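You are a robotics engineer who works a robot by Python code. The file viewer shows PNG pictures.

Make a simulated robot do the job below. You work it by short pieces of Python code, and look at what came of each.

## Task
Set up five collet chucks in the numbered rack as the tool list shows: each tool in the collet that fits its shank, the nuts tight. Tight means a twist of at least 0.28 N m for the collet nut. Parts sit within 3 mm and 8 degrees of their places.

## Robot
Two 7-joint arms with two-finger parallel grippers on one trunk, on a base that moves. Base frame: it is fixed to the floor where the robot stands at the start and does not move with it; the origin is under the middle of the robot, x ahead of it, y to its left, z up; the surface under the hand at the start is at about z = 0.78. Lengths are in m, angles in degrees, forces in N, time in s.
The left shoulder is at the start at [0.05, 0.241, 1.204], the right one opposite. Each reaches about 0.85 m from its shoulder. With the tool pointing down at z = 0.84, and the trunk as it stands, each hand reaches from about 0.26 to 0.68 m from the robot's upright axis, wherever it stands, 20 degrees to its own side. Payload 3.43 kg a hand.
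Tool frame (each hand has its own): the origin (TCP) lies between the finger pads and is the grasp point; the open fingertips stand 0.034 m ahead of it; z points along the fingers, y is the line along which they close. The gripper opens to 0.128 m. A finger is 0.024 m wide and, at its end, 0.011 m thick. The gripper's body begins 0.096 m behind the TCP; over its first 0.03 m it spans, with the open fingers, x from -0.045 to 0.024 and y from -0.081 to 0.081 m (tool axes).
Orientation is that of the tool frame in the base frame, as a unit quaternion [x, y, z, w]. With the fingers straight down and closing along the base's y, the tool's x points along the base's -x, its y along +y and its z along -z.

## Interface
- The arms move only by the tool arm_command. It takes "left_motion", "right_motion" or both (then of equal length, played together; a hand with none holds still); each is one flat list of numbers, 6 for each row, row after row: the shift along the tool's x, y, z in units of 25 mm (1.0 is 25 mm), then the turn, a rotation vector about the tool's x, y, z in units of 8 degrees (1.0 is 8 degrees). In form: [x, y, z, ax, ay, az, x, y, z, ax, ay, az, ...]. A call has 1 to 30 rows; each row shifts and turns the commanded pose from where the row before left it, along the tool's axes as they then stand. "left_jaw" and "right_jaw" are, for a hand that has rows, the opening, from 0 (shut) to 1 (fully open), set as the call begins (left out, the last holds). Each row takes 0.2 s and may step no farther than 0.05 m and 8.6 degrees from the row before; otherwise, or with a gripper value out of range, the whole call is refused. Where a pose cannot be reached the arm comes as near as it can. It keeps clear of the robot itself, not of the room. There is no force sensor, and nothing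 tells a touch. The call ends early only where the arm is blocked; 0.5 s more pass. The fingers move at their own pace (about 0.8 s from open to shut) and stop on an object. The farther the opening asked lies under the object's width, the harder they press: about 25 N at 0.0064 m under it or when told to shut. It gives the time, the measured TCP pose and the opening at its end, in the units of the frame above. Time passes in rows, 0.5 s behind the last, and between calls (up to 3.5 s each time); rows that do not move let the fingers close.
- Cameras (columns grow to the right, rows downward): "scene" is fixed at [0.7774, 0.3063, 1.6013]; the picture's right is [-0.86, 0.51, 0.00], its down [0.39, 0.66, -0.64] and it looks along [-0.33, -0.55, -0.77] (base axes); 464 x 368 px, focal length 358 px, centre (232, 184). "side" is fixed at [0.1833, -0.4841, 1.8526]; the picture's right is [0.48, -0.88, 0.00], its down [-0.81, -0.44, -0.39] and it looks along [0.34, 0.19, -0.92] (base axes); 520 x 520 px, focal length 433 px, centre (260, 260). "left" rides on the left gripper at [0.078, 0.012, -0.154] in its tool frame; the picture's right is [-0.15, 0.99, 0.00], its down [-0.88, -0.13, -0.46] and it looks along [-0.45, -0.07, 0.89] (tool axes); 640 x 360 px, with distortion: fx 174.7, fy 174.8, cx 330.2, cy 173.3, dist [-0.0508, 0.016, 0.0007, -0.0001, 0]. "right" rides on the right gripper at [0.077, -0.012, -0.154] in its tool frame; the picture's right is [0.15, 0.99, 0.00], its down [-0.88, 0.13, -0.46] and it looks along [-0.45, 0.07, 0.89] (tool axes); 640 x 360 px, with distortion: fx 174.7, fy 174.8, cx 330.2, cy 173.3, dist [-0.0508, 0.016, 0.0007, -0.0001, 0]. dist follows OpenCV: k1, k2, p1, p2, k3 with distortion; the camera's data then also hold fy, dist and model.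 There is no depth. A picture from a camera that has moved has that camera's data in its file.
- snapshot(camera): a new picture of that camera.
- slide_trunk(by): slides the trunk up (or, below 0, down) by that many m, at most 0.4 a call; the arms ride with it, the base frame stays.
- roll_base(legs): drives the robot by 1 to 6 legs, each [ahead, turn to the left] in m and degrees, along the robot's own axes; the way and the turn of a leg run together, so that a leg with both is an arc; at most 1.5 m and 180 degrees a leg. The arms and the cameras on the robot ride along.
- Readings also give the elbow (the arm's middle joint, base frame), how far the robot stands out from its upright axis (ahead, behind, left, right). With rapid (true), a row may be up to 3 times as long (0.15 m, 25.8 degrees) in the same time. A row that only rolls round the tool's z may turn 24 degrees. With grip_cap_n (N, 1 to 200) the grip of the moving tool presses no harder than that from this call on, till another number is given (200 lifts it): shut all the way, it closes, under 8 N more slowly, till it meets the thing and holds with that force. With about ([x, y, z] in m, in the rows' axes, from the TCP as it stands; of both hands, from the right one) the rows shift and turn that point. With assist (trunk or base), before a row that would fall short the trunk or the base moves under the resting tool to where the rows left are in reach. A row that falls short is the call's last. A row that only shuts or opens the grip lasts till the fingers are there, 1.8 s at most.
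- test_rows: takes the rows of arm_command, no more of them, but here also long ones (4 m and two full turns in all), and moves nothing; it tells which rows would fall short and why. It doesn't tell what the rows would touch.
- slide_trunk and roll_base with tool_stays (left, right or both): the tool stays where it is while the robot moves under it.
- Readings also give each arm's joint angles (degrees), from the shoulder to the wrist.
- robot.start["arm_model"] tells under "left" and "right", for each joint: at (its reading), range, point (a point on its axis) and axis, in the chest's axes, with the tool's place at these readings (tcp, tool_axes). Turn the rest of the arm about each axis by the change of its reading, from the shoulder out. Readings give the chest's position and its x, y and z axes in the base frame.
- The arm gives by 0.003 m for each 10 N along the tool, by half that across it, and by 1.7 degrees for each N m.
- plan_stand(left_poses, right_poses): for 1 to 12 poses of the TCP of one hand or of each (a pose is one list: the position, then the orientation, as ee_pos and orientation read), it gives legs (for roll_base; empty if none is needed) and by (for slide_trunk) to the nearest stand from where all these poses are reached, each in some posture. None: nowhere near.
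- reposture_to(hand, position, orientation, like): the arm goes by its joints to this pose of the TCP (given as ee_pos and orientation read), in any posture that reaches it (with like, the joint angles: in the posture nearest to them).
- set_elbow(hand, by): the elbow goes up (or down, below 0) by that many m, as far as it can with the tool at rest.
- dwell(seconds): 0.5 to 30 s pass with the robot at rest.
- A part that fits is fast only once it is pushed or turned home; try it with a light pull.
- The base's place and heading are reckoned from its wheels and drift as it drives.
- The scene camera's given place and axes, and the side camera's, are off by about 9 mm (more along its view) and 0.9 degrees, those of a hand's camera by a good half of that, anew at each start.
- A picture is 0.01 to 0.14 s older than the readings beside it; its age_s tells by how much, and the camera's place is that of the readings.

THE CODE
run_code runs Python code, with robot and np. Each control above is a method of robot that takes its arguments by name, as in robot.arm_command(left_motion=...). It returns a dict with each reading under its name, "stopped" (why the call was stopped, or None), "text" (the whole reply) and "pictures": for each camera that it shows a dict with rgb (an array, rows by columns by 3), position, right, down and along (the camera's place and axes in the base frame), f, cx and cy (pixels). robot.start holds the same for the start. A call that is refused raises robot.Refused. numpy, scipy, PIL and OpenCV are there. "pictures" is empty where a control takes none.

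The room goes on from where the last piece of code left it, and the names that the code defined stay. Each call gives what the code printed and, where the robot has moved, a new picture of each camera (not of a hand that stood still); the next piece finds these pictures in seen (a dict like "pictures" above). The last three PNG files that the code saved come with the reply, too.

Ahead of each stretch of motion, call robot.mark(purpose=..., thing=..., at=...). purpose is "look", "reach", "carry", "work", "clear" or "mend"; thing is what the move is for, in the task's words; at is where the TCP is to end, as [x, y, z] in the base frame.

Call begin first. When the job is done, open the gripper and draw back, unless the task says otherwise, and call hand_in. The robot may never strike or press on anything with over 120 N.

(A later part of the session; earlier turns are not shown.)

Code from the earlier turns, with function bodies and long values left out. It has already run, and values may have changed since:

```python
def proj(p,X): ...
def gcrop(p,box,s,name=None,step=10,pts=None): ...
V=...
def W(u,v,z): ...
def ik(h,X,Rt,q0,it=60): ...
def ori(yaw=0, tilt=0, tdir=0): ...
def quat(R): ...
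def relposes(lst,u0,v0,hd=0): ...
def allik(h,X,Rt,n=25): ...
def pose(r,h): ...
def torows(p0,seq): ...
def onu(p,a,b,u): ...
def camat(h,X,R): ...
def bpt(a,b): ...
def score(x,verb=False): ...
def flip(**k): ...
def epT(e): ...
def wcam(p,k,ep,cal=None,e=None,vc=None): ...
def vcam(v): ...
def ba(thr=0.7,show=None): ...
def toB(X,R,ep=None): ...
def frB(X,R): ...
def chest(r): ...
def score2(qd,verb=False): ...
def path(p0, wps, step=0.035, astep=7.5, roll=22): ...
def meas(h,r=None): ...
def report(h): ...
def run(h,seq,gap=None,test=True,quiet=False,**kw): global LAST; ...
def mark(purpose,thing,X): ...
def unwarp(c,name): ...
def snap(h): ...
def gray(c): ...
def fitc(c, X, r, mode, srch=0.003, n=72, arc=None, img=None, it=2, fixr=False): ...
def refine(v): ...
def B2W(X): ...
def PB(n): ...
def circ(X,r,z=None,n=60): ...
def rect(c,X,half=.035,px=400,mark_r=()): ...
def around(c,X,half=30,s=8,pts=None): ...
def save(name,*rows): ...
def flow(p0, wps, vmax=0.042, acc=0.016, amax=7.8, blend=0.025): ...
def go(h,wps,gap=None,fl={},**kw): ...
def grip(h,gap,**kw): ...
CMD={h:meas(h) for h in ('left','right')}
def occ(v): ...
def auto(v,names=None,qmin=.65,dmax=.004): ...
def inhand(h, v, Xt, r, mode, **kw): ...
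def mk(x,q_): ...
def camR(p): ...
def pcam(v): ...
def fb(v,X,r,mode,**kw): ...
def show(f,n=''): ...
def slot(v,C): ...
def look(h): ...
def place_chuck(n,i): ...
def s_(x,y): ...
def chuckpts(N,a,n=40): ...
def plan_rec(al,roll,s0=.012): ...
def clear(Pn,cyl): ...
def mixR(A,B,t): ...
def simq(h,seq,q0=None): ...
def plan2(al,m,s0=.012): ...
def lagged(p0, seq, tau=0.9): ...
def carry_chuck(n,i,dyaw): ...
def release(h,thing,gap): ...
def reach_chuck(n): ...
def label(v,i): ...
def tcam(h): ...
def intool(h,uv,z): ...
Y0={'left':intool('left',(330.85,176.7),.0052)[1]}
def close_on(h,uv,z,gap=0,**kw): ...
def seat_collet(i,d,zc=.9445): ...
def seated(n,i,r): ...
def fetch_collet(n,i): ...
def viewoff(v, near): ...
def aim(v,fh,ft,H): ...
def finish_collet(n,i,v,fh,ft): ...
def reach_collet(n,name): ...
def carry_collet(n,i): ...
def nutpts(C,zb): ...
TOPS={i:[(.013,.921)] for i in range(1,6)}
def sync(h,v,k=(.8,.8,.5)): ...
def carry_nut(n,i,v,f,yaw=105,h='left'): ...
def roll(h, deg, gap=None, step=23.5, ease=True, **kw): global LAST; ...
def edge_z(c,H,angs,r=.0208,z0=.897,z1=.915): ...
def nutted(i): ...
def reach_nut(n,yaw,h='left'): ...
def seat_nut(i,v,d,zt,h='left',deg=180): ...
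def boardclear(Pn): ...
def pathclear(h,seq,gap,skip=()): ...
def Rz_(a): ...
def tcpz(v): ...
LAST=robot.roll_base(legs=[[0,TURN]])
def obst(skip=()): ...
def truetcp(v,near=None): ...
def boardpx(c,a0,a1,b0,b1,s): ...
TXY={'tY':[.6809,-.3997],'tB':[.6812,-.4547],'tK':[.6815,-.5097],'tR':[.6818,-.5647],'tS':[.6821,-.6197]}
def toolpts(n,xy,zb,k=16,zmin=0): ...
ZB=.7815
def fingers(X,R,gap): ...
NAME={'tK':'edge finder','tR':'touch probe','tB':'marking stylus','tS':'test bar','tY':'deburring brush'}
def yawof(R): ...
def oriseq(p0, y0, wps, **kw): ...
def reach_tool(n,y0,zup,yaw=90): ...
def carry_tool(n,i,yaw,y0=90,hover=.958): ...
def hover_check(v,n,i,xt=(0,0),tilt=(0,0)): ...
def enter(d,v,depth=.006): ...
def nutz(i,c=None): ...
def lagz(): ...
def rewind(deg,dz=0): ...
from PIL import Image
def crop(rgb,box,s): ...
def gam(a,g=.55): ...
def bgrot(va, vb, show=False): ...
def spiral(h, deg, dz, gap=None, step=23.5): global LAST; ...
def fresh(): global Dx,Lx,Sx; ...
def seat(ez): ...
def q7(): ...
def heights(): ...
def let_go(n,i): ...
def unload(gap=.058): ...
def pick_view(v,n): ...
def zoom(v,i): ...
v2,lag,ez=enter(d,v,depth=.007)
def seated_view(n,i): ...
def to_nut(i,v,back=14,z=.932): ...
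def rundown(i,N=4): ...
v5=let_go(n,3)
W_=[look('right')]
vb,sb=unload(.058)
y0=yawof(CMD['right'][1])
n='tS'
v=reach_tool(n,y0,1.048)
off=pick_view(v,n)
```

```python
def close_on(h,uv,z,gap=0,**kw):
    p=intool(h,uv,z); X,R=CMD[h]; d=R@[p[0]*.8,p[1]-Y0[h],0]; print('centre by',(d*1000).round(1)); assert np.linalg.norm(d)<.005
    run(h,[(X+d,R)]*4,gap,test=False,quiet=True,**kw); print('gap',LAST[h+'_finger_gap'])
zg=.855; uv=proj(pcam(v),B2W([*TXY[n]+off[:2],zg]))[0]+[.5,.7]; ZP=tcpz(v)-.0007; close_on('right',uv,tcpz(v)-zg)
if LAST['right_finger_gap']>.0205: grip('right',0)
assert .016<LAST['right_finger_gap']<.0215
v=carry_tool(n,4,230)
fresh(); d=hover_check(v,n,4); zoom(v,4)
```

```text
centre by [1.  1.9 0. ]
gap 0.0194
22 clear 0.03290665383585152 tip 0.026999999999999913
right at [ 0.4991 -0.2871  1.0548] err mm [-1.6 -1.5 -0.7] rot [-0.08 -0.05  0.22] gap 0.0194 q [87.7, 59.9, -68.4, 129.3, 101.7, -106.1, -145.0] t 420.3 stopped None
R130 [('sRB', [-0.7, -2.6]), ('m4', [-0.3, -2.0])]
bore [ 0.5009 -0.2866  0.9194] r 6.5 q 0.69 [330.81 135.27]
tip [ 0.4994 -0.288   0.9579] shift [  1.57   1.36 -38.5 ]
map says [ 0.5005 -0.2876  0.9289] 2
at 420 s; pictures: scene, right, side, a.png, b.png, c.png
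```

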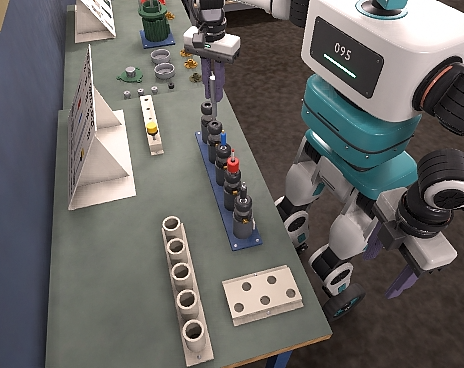

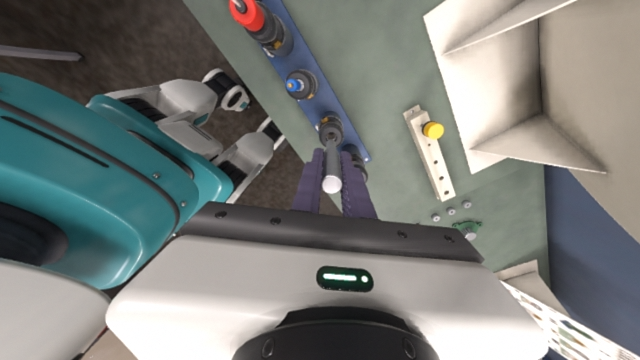

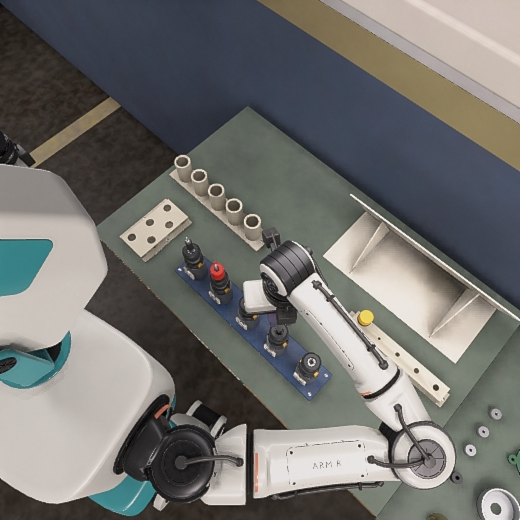

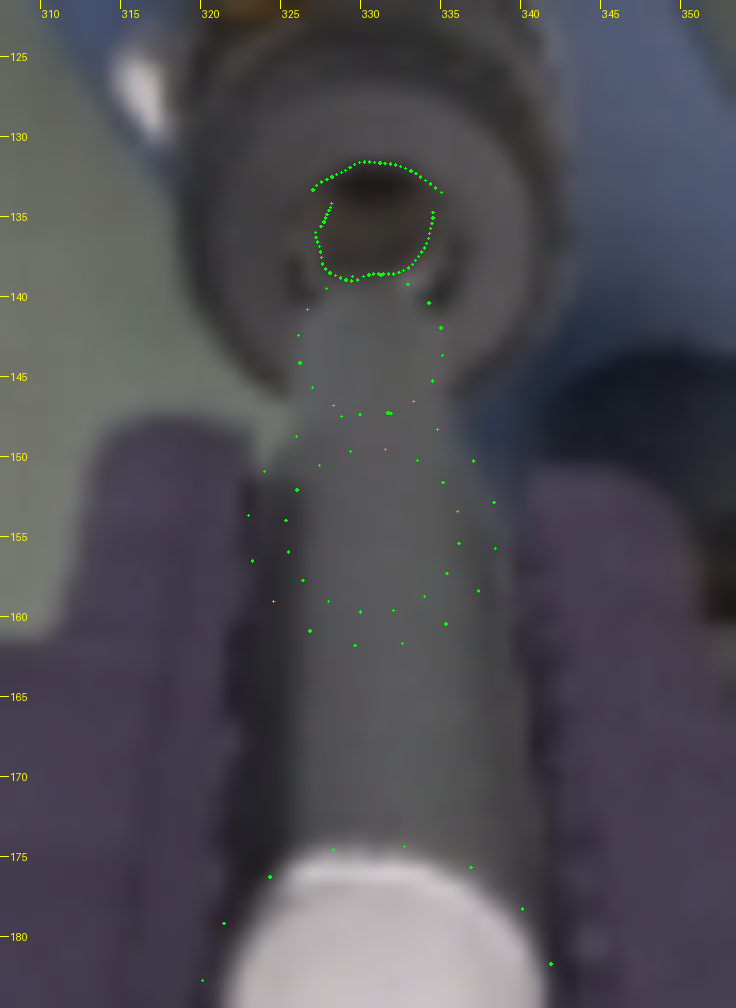

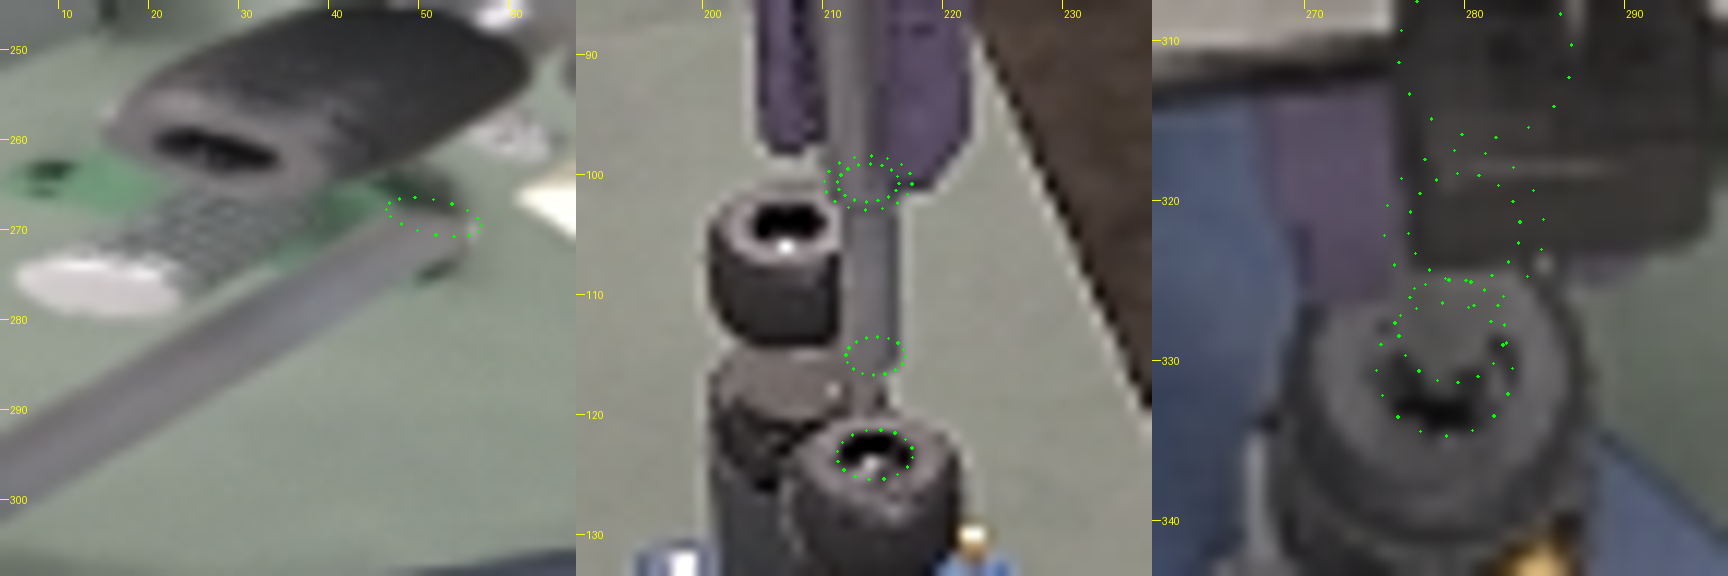

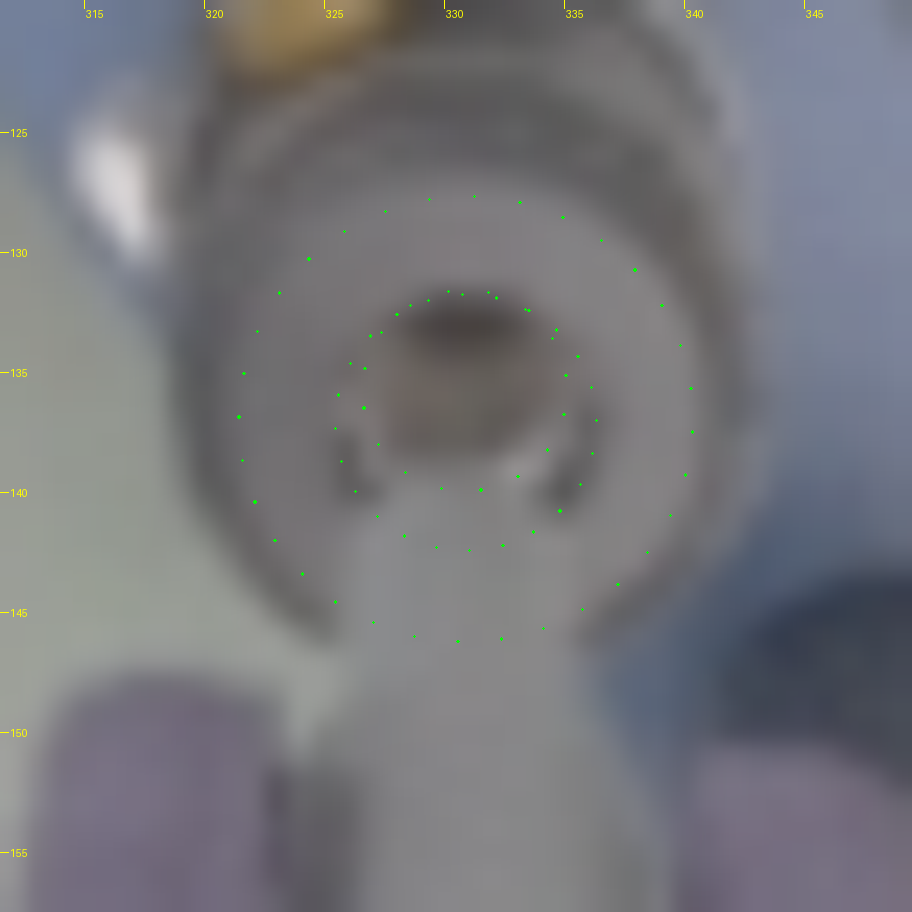

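```python
d=np.array([.0013,.0008,0]); v2,lag,ez=enter(d,v,depth=.007)
if lag<.0025: v3=seat(ez)
else: v3=v2
seated_view(n,4)
ims=[gam(crop(V[w]['p']['rgb'],(312,130,350,200),11),.7) for w in (v,v2,v3)]; Image.fromarray(np.hstack(ims)).save('a.png')
```

```text
right at [ 0.5009 -0.2869  1.0083] err mm [-1.1 -2.1 -1.7] rot [-0.08 -0.05  0.12] gap 0.0194 q [81.6, 61.2, -71.6, 131.0, 94.1, -101.2, -146.2] t 422.1 stopped None
tip z 0.9114480812620394 held back by mm -0.7519187379607661
right at [ 0.5002 -0.2857  0.9818] err mm [-1.9 -0.9  0.5] rot [-0.24 -0.02  0.12] gap 0.0194 q [78.5, 61.8, -74.7, 131.7, 89.2, -97.6, -146.6] t 423.4 stopped None
tip z 0.8844530867160811 held back by mm 0.9530867160811862
at 423 s; pictures: scene, right, side, b.png, a.png
```

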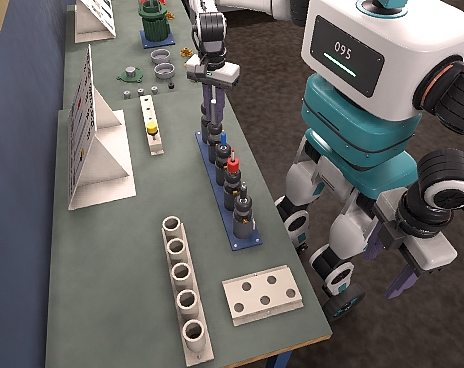

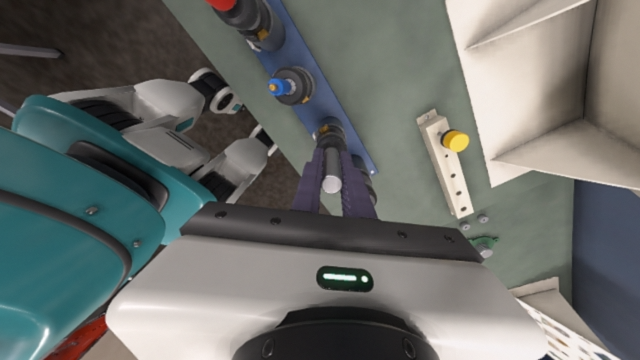

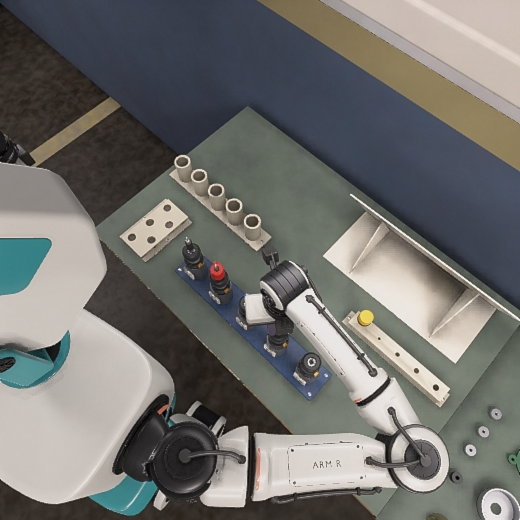

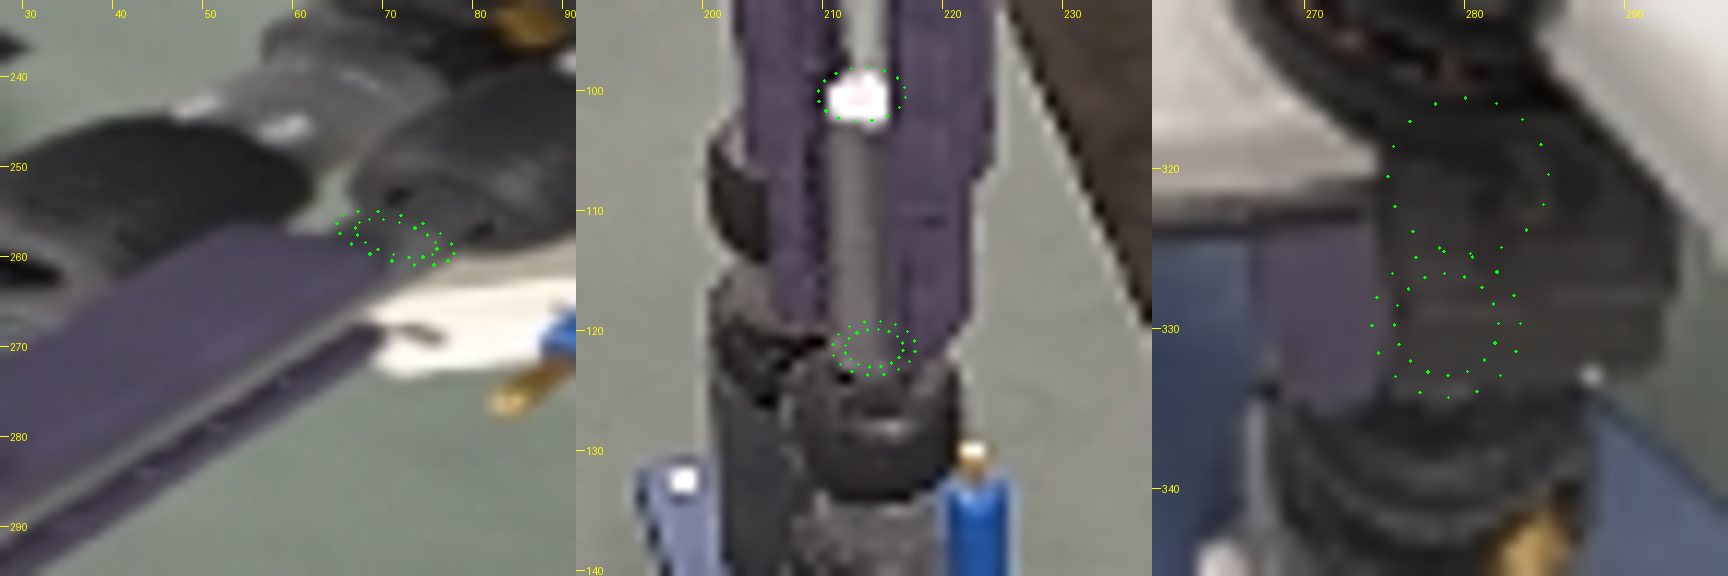

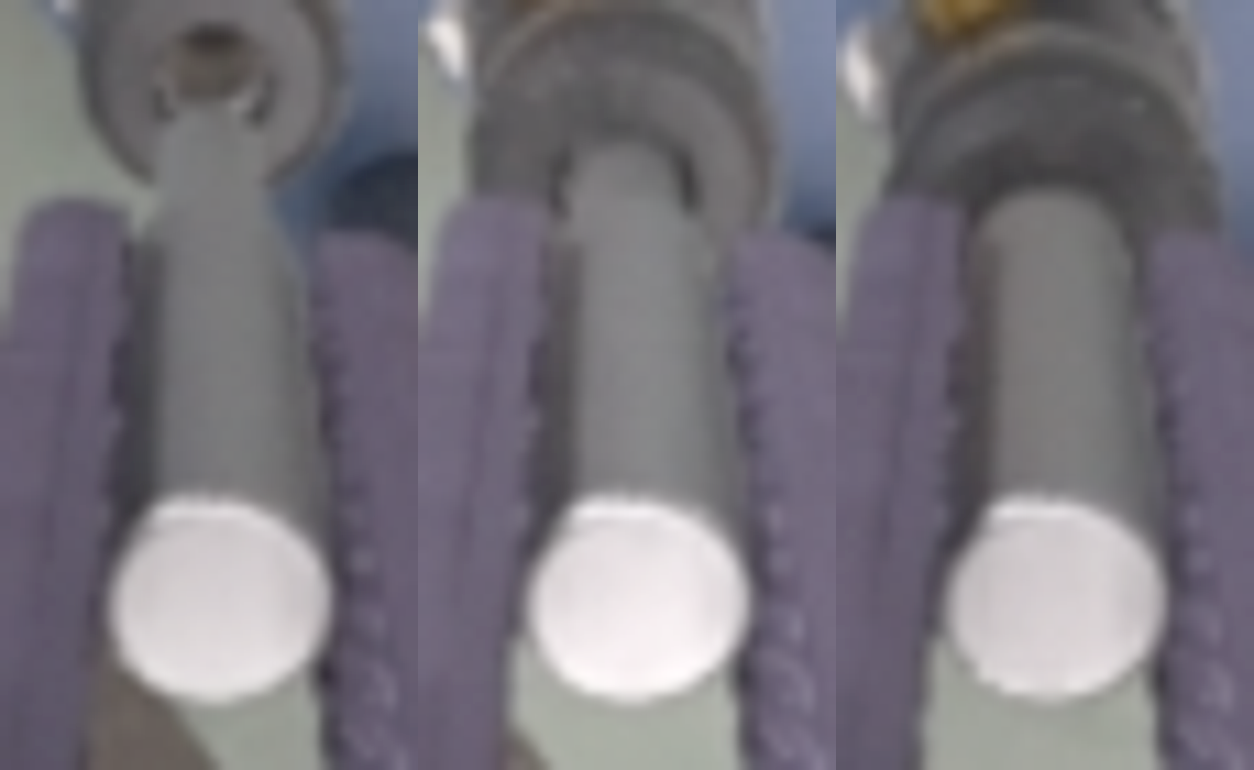

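```python
X0,Re=CMD['right']; mark('work',NAME[n],X0-[0,0,.0025]); run('right',[(X0-[0,0,.0025],Re)]); v4=look('right')
print('hand moved',bgrot(v3,v4),'tip z',tcpz(v4)-(ZP-ZB))
mv=bgrot(v3,v4)[1][2]
if mv<1.0:
    v5=let_go(n,4); print(TOPS[4]); to_nut(4,v5,back=q7()+167); rundown(4)
```

```text
right at [ 0.5001 -0.2857  0.9817] err mm [-2.  -1.   2.9] rot [-0.37 -0.24 -0.03] gap 0.0194 q [78.4, 61.8, -74.7, 131.7, 89.1, -97.6, -146.6] t 423.8 stopped None
hand moved (array([ 0.04,  0.  , -0.02]), array([ 0.12,  0.12, -0.1 ]), 111) tip z 0.8844034032959195
R134 []
[(0.022, 0.931), (0.01, 1.0110000000000001), (0.012, 1.011)]
to nut [ -0.2  -0.4 -46.6]
right at [ 0.5008 -0.2868  0.9302] err mm [-1.1 -1.6 -2.1] rot [-0.31  0.02 -0.12] gap 0.0577 q [72.4, 62.0, -79.1, 131.1, 80.6, -92.2, -167.7] t 426.0 stopped None
right at [ 0.501  -0.2868  0.9301] err mm [-0.9 -1.7 -2.2] rot [ 0.02  0.01 -0.02] gap 0.0416 q [72.2, 62.3, -79.0, 131.1, 80.7, -91.8, -168.0] t 427.2 stopped None
[0.8999, 0.8999, 0.8994, 0.9047, 0.904]
right at [ 0.5002 -0.2878  0.9302] err mm [-1.7 -2.6 -2.1] rot [-0.3  -0.05 -0.12] gap 0.0416 q [62.7, 60.8, -68.0, 131.0, 78.7, -97.1, 166.3] t 430.8 stopped None
== 515 lag -0.12 gap 0.0416 0.0416 [0.9, 0.9, 0.8994, 0.9036, 0.9044]
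right at [ 0.5011 -0.2875  0.9311] err mm [-0.8 -2.4 -1.2] rot [-0.32 -0.3   0.29] gap 0.0548 q [74.1, 62.2, -80.4, 131.2, 81.3, -91.7, -167.8] t 435.2 stopped None
gap 0.0414 lag 0.1379331369406833
right at [ 0.5    -0.287   0.9299] err mm [-1.9 -1.9 -2.4] rot [ 0.08  0.1  -0.03] gap 0.0414 q [64.2, 61.1, -68.8, 131.3, 79.7, -96.7, 166.4] t 439.9 stopped None
== 850 lag -0.03 gap 0.0414 0.0414 [0.8999, 0.8997, 0.8996, 0.9022, 0.9041]
right at [ 0.501  -0.2865  0.9319] err mm [-0.9 -1.4 -0.4] rot [-0.24 -0.22  0.14] gap 0.0553 q [74.1, 62.4, -80.7, 131.4, 81.1, -91.3, -167.7] t 444.4 stopped None
gap 0.042 lag 0.137914520656535
right at [ 0.4999 -0.2873  0.9301] err mm [-2.  -2.2 -2.2] rot [-0.14 -0.02 -0.12] gap 0.041 q [63.5, 61.1, -68.5, 131.2, 79.2, -96.7, 166.5] t 449.2 stopped None
== 1185 lag -0.12 gap 0.042 0.041 [0.9001, 0.9, 0.8994, 0.9009, 0.9026]
right at [ 0.5015 -0.2871  0.9305] err mm [-0.4 -2.  -1.8] rot [-0.16 -0.31  0.29] gap 0.0552 q [74.0, 62.4, -79.8, 131.5, 81.5, -91.9, -167.9] t 453.6 stopped None
gap 0.0418 lag 0.2924975770914227
right at [ 0.4999 -0.2877  0.9318] err mm [-2.  -2.6 -0.5] rot [ 0.11 -0.06  0.13] gap 0.0423 q [62.7, 61.1, -67.3, 131.5, 79.2, -97.1, 165.9] t 458.7 stopped None
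== 1520 lag 0.13 gap 0.0418 0.0423 [0.9, 0.9001, 0.8995, 0.8995, 0.9048]
at 459 s; pictures: scene, right, side
```

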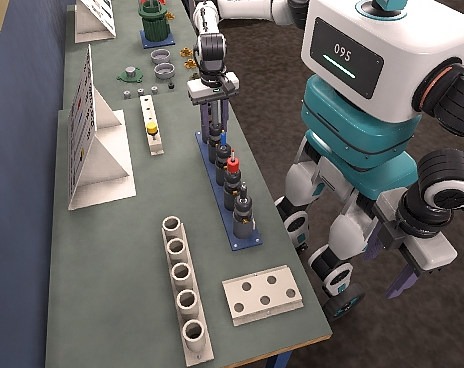

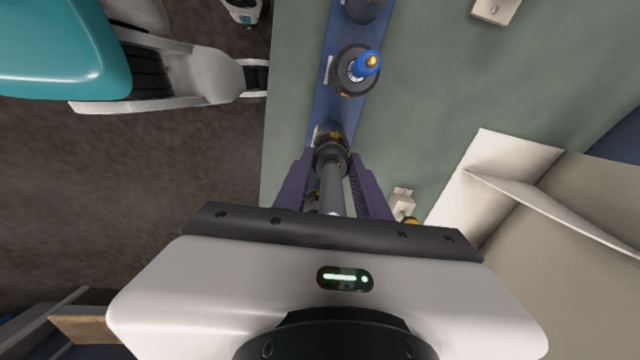

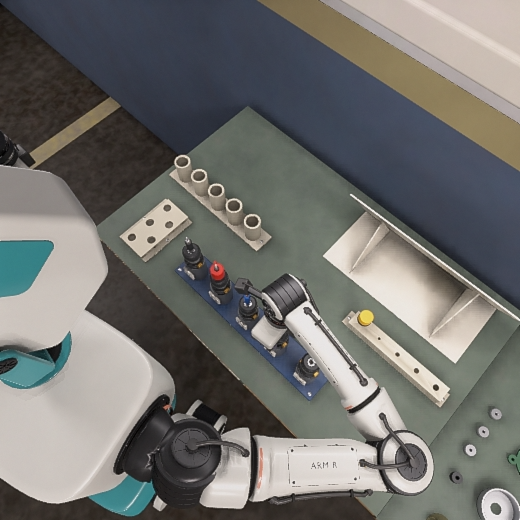

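```python
def finish(i,deg=90):
    mark('work','collet nut',CMD['right'][0])
    roll('right',-deg); grip('right',0); g0=LAST['right_finger_gap']
    roll('right',deg); print('lag',round(lagz(),2),'gap',g0,LAST['right_finger_gap'],heights())
vb,sb=unload(.058)
if sb<.9:
    finish(4); w=look('right'); print('against unloaded',bgrot(vb,w))
```

```text
spring-back (array([-0.04, -0.02,  0.45]), array([0.15, 0.39, 0.16]), 65) q7 0.4 lag -0.19 twist N m 0.26
right at [ 0.4999 -0.2868  0.9314] err mm [-2.  -1.7 -0.9] rot [ 0.15 -0.08  0.01] gap 0.0584 q [66.4, 61.7, -71.3, 131.4, 80.2, -95.3, 76.6] t 460.9 stopped None
right at [ 0.5    -0.2871  0.9315] err mm [-1.8 -2.  -0.8] rot [ 0.15 -0.08  0.01] gap 0.0423 q [66.4, 61.7, -71.3, 131.4, 80.2, -95.4, 76.6] t 462.0 stopped None
right at [ 0.5002 -0.2867  0.9318] err mm [-1.7 -1.6 -0.5] rot [-0.17  0.14  0.3 ] gap 0.0423 q [62.3, 60.7, -67.0, 131.2, 79.1, -97.6, 165.9] t 463.7 stopped None
lag 0.3 gap 0.0423 0.0423 [0.8999, 0.9, 0.8995, 0.8997, 0.9044]
against unloaded (array([ 0.2 , -0.28, -0.45]), array([ 1.58, -0.39, -0.05]), 73)
at 464 s; pictures: scene, side
```

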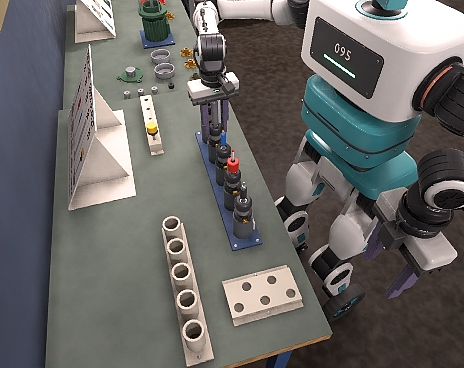

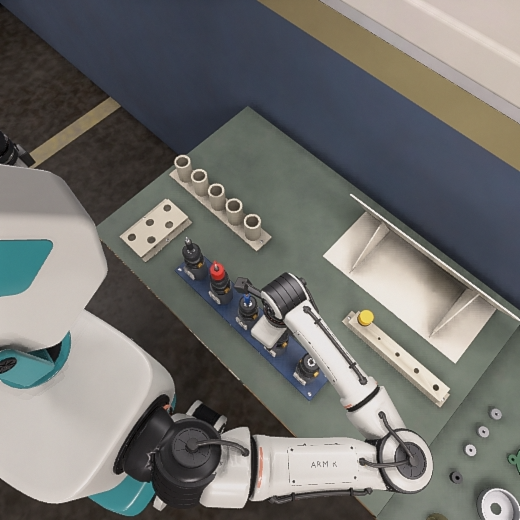

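```python
roll('right',4,ease=False); print('lag',round(lagz(),2),'gap',LAST['right_finger_gap'])
vb,sb=unload(.058)
```

```text
right at [ 0.5002 -0.287   0.9318] err mm [-1.7 -1.9 -0.5] rot [-0.17  0.15  0.46] gap 0.0422 q [62.1, 60.6, -66.8, 131.2, 79.0, -97.7, 169.7] t 464.2 stopped None
lag 0.46 gap 0.0422
spring-back (array([-0.04,  0.01,  0.82]), array([0.05, 0.42, 0.9 ]), 75) q7 0.5 lag -0.02 twist N m 0.48
at 465 s; pictures: scene, right, side
```

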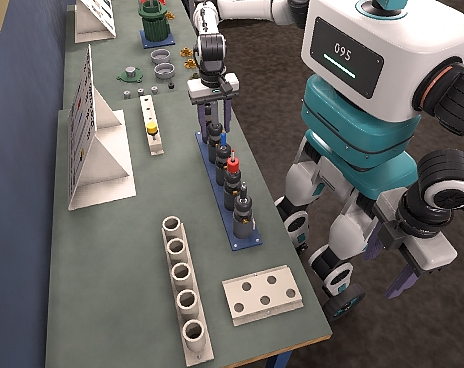

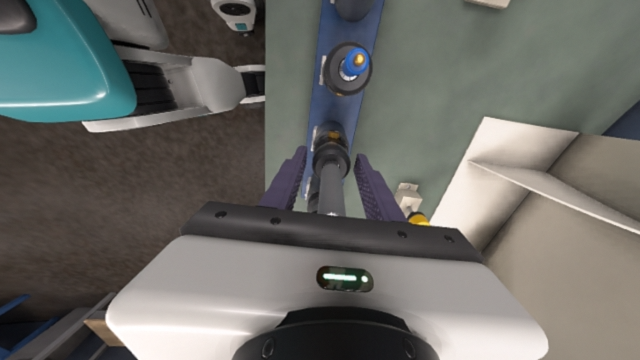

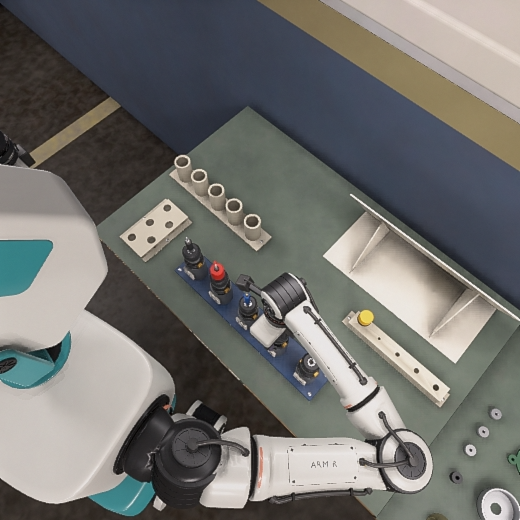

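```python
y0=yawof(CMD['right'][1]); print(y0); assert -120<y0<-60
SKIP=[4]; n='tY'
v=reach_tool(n,y0,1.072)
off=pick_view(v,n)
c=pcam(v); gcrop(c,(300,125,364,200),12,'a.png',step=5,pts=proj(c,toolpts(n,TXY[n]+off[:2],ZB,zmin=.8)))
```

```text
-88.79999999999994
28 clear 0.029017700669402735
right at [ 0.6799 -0.4013  0.8735] err mm [-1.  -1.6 -1. ] rot [-0.28 -0.19  0.2 ] gap 0.0583 q [70.6, 61.7, -80.0, 88.4, 80.7, -82.6, -49.4] t 470.8 stopped None
R140 [('sRF', [-0.3, 0.2]), ('sRB', [0.2, -0.1]), ('m5', [-1.4, 0.3])]
[-0.4141  0.1288  0.    ] 3 0.8740995508576181
at 471 s; pictures: scene, right, side, a.png
```

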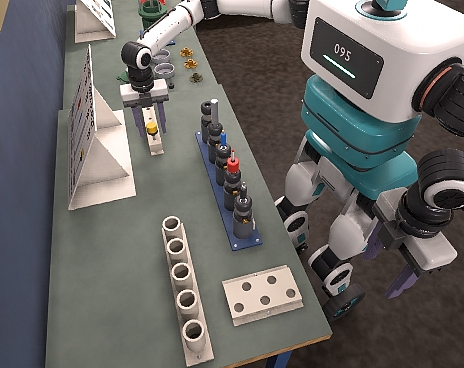

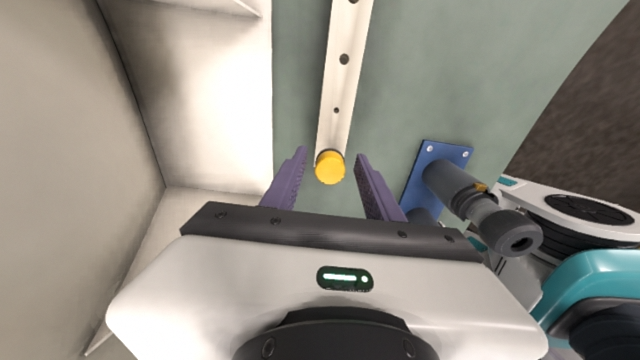

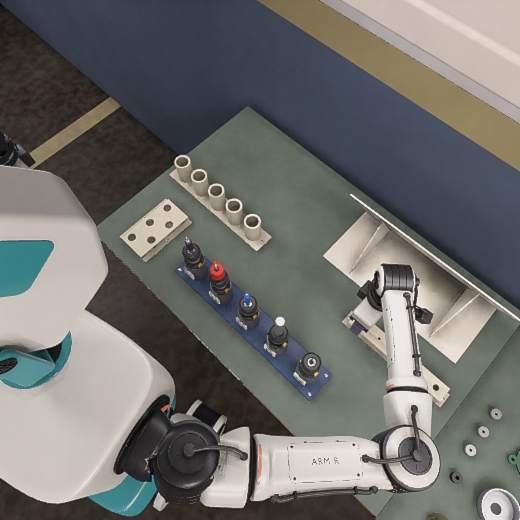

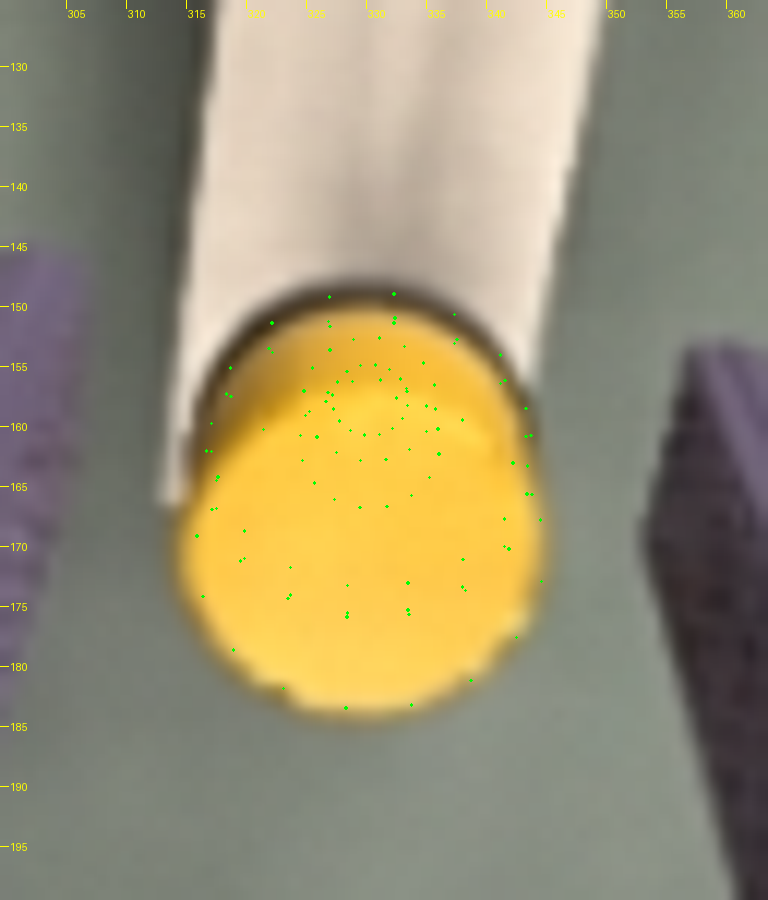

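```python
zg=.855; uv=proj(pcam(v),B2W([*TXY[n]+off[:2],zg]))[0]+[-.6,-.2]; ZP=tcpz(v)+.0004; close_on('right',uv,tcpz(v)-zg)
assert .028<LAST['right_finger_gap']<.036
v=carry_tool(n,5,218)
fresh(); d=hover_check(v,n,5); zoom(v,5)
```

```text
centre by [1.  1.7 0. ]
gap 0.0332
20 clear 0.03164505328494582 tip 0.027000000000000024
right at [ 0.501  -0.3817  1.0503] err mm [-0.7 -1.5 -0.7] rot [0.12 0.32 0.04] gap 0.0332 q [81.6, 80.2, -62.8, 131.1, 101.9, -105.2, -151.5] t 476.2 stopped None
R141 [('sRB', [-2.8, 0.8])]
bore [ 0.4996 -0.3788  0.919 ] r 4.2 q 0.78 [330.16 136.63]
tip [ 0.4996 -0.38    0.9574] shift [ -0.02   1.2  -38.37]
map says [ 0.4989 -0.3795  0.929 ] 1
at 476 s; pictures: scene, right, side, a.png, b.png, c.png
```

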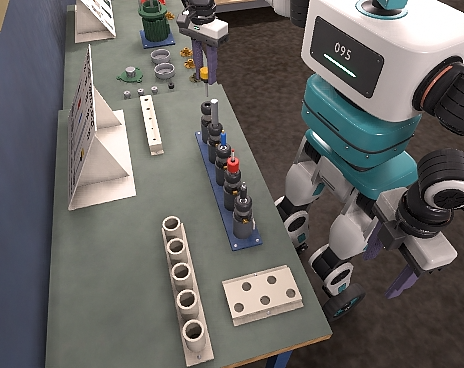

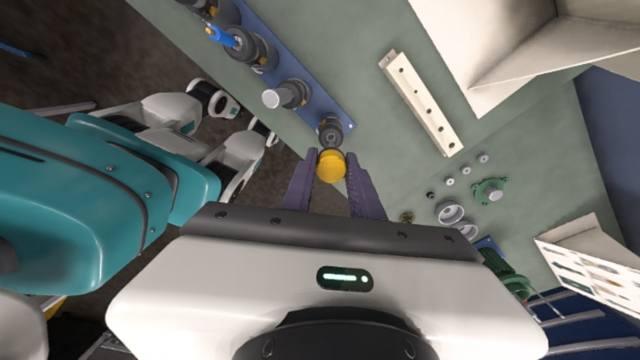

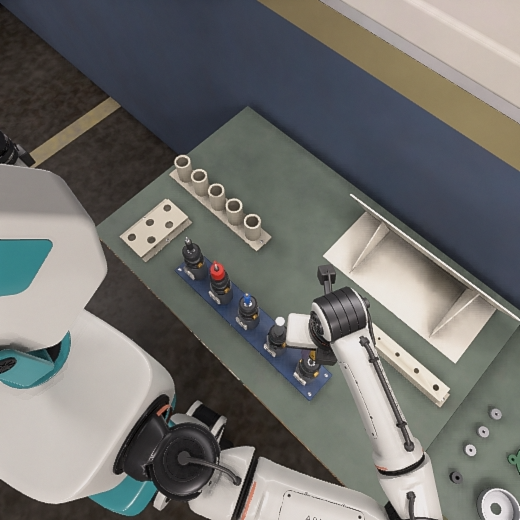

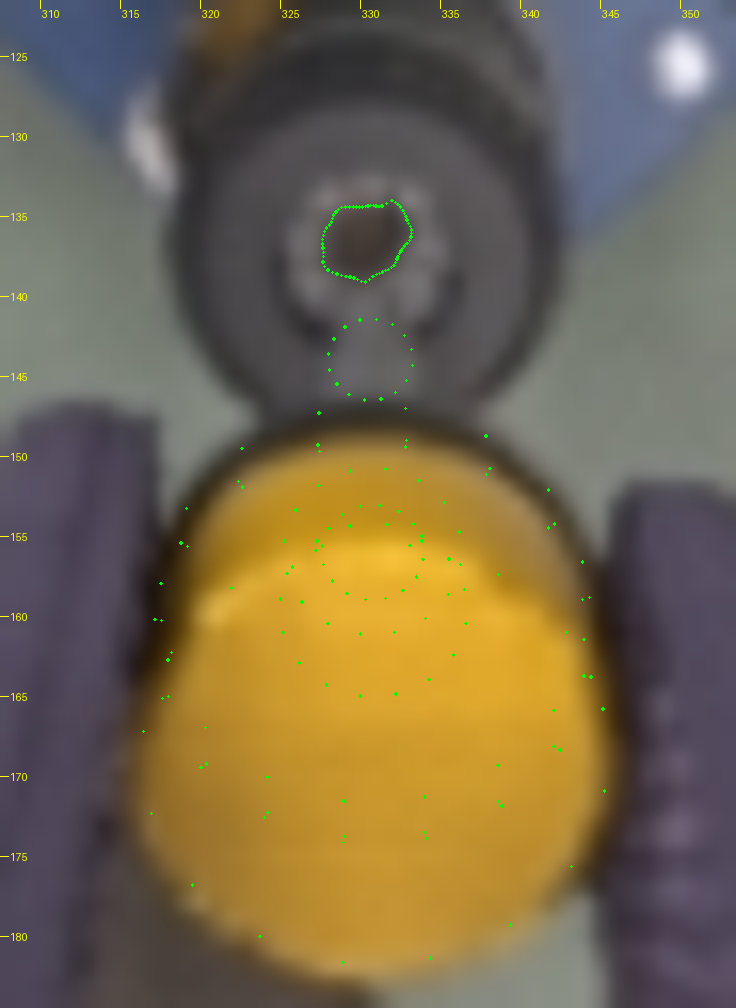

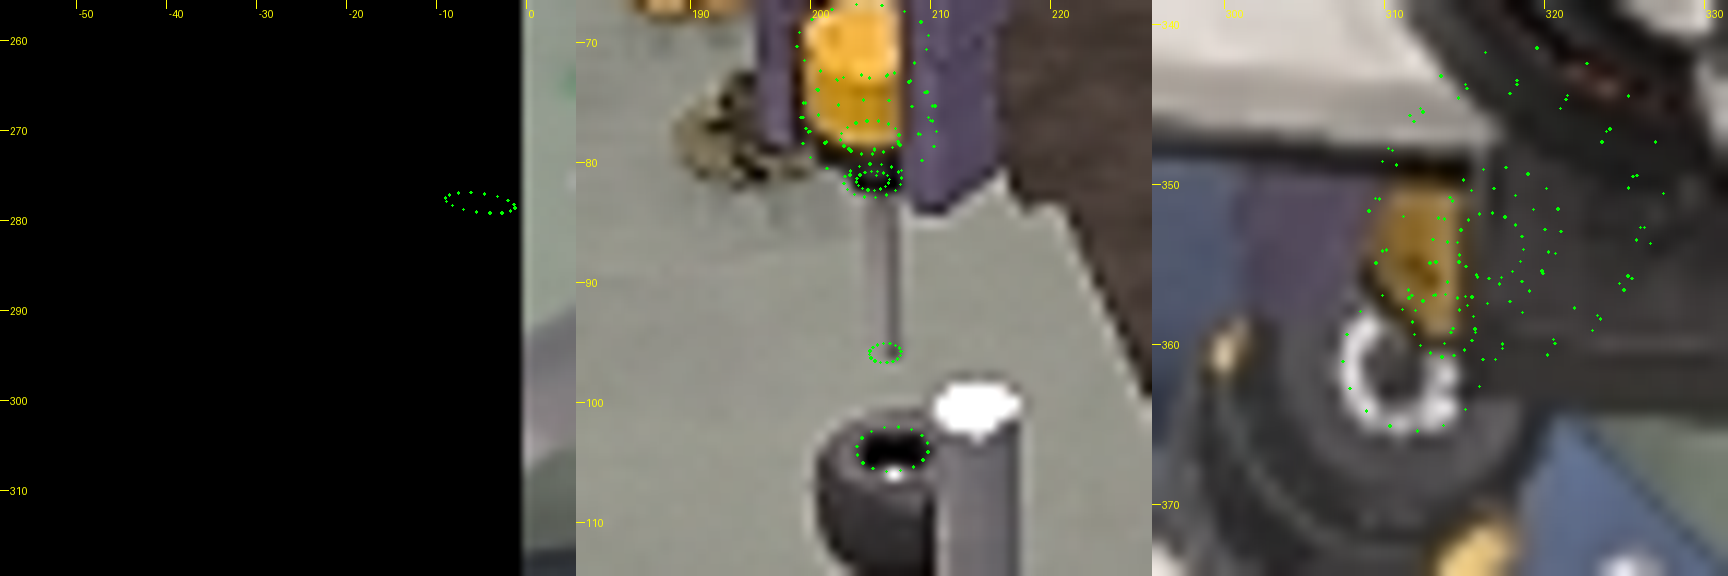

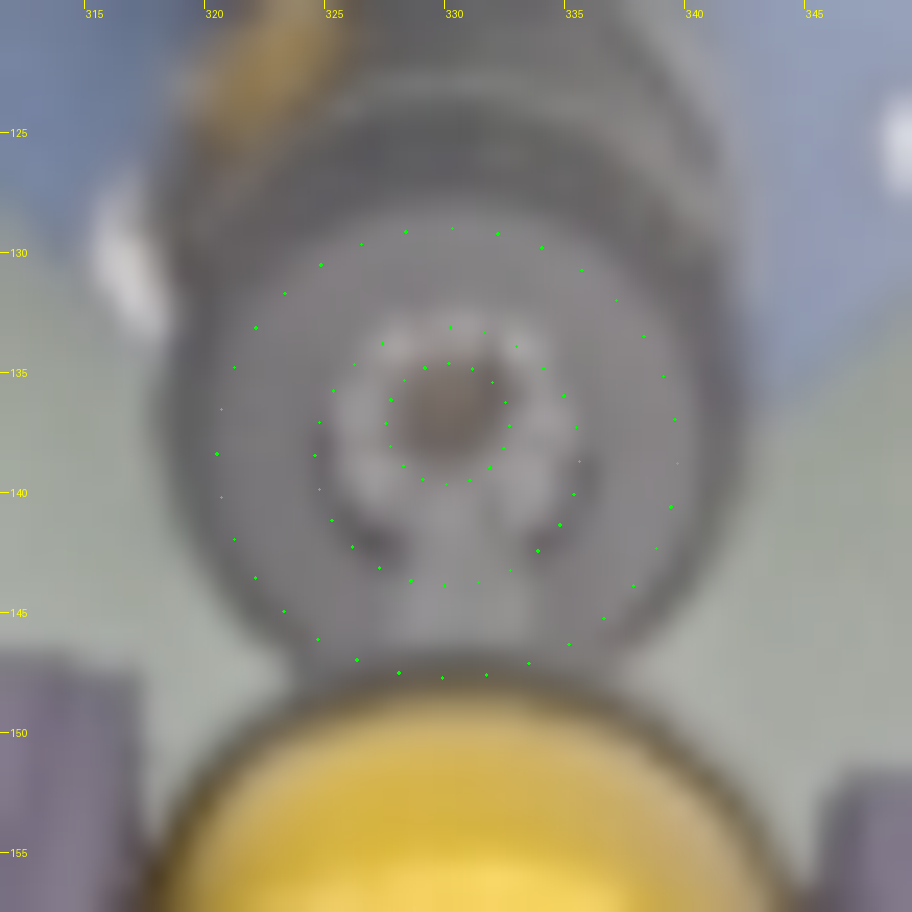

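```python
d=np.array([.0002,.0011,0]); v2,lag,ez=enter(d,v,depth=.007)
if lag<.0025:
    X0,Re=CMD['right']; gh=ZP-ZB
    go('right',[(np.r_[X0[:2],.894+gh-ez],Re,.008),(np.r_[X0[:2],.8825+gh-ez],Re,.005)])
    v3=look('right'); print('tip z',tcpz(v3)-gh,'held back by mm',(tcpz(v3)-CMD['right'][0][2]-ez)*1000)
else: v3=v2
seated_view(n,5)
ims=[gam(crop(V[w]['p']['rgb'],(308,125,354,190),11),.7) for w in (v,v2,v3)]; Image.fromarray(np.hstack(ims)).save('a.png')
```

```text
right at [ 0.5005 -0.3811  1.0044] err mm [-1.4 -2.  -1.2] rot [0.12 0.06 0.04] gap 0.0332 q [75.4, 82.1, -66.4, 133.1, 94.9, -98.0, -152.7] t 477.8 stopped None
tip z 0.9119945170862082 held back by mm -0.20548291379185457
right at [ 0.5011 -0.381   0.9771] err mm [-0.8 -1.9  1.2] rot [0.02 0.01 0.04] gap 0.0332 q [71.6, 82.6, -68.8, 133.7, 90.4, -93.7, -153.0] t 479.1 stopped None
tip z 0.884171313655498 held back by mm 1.6713136554979968
at 479 s; pictures: scene, right, side, b.png, a.png
```

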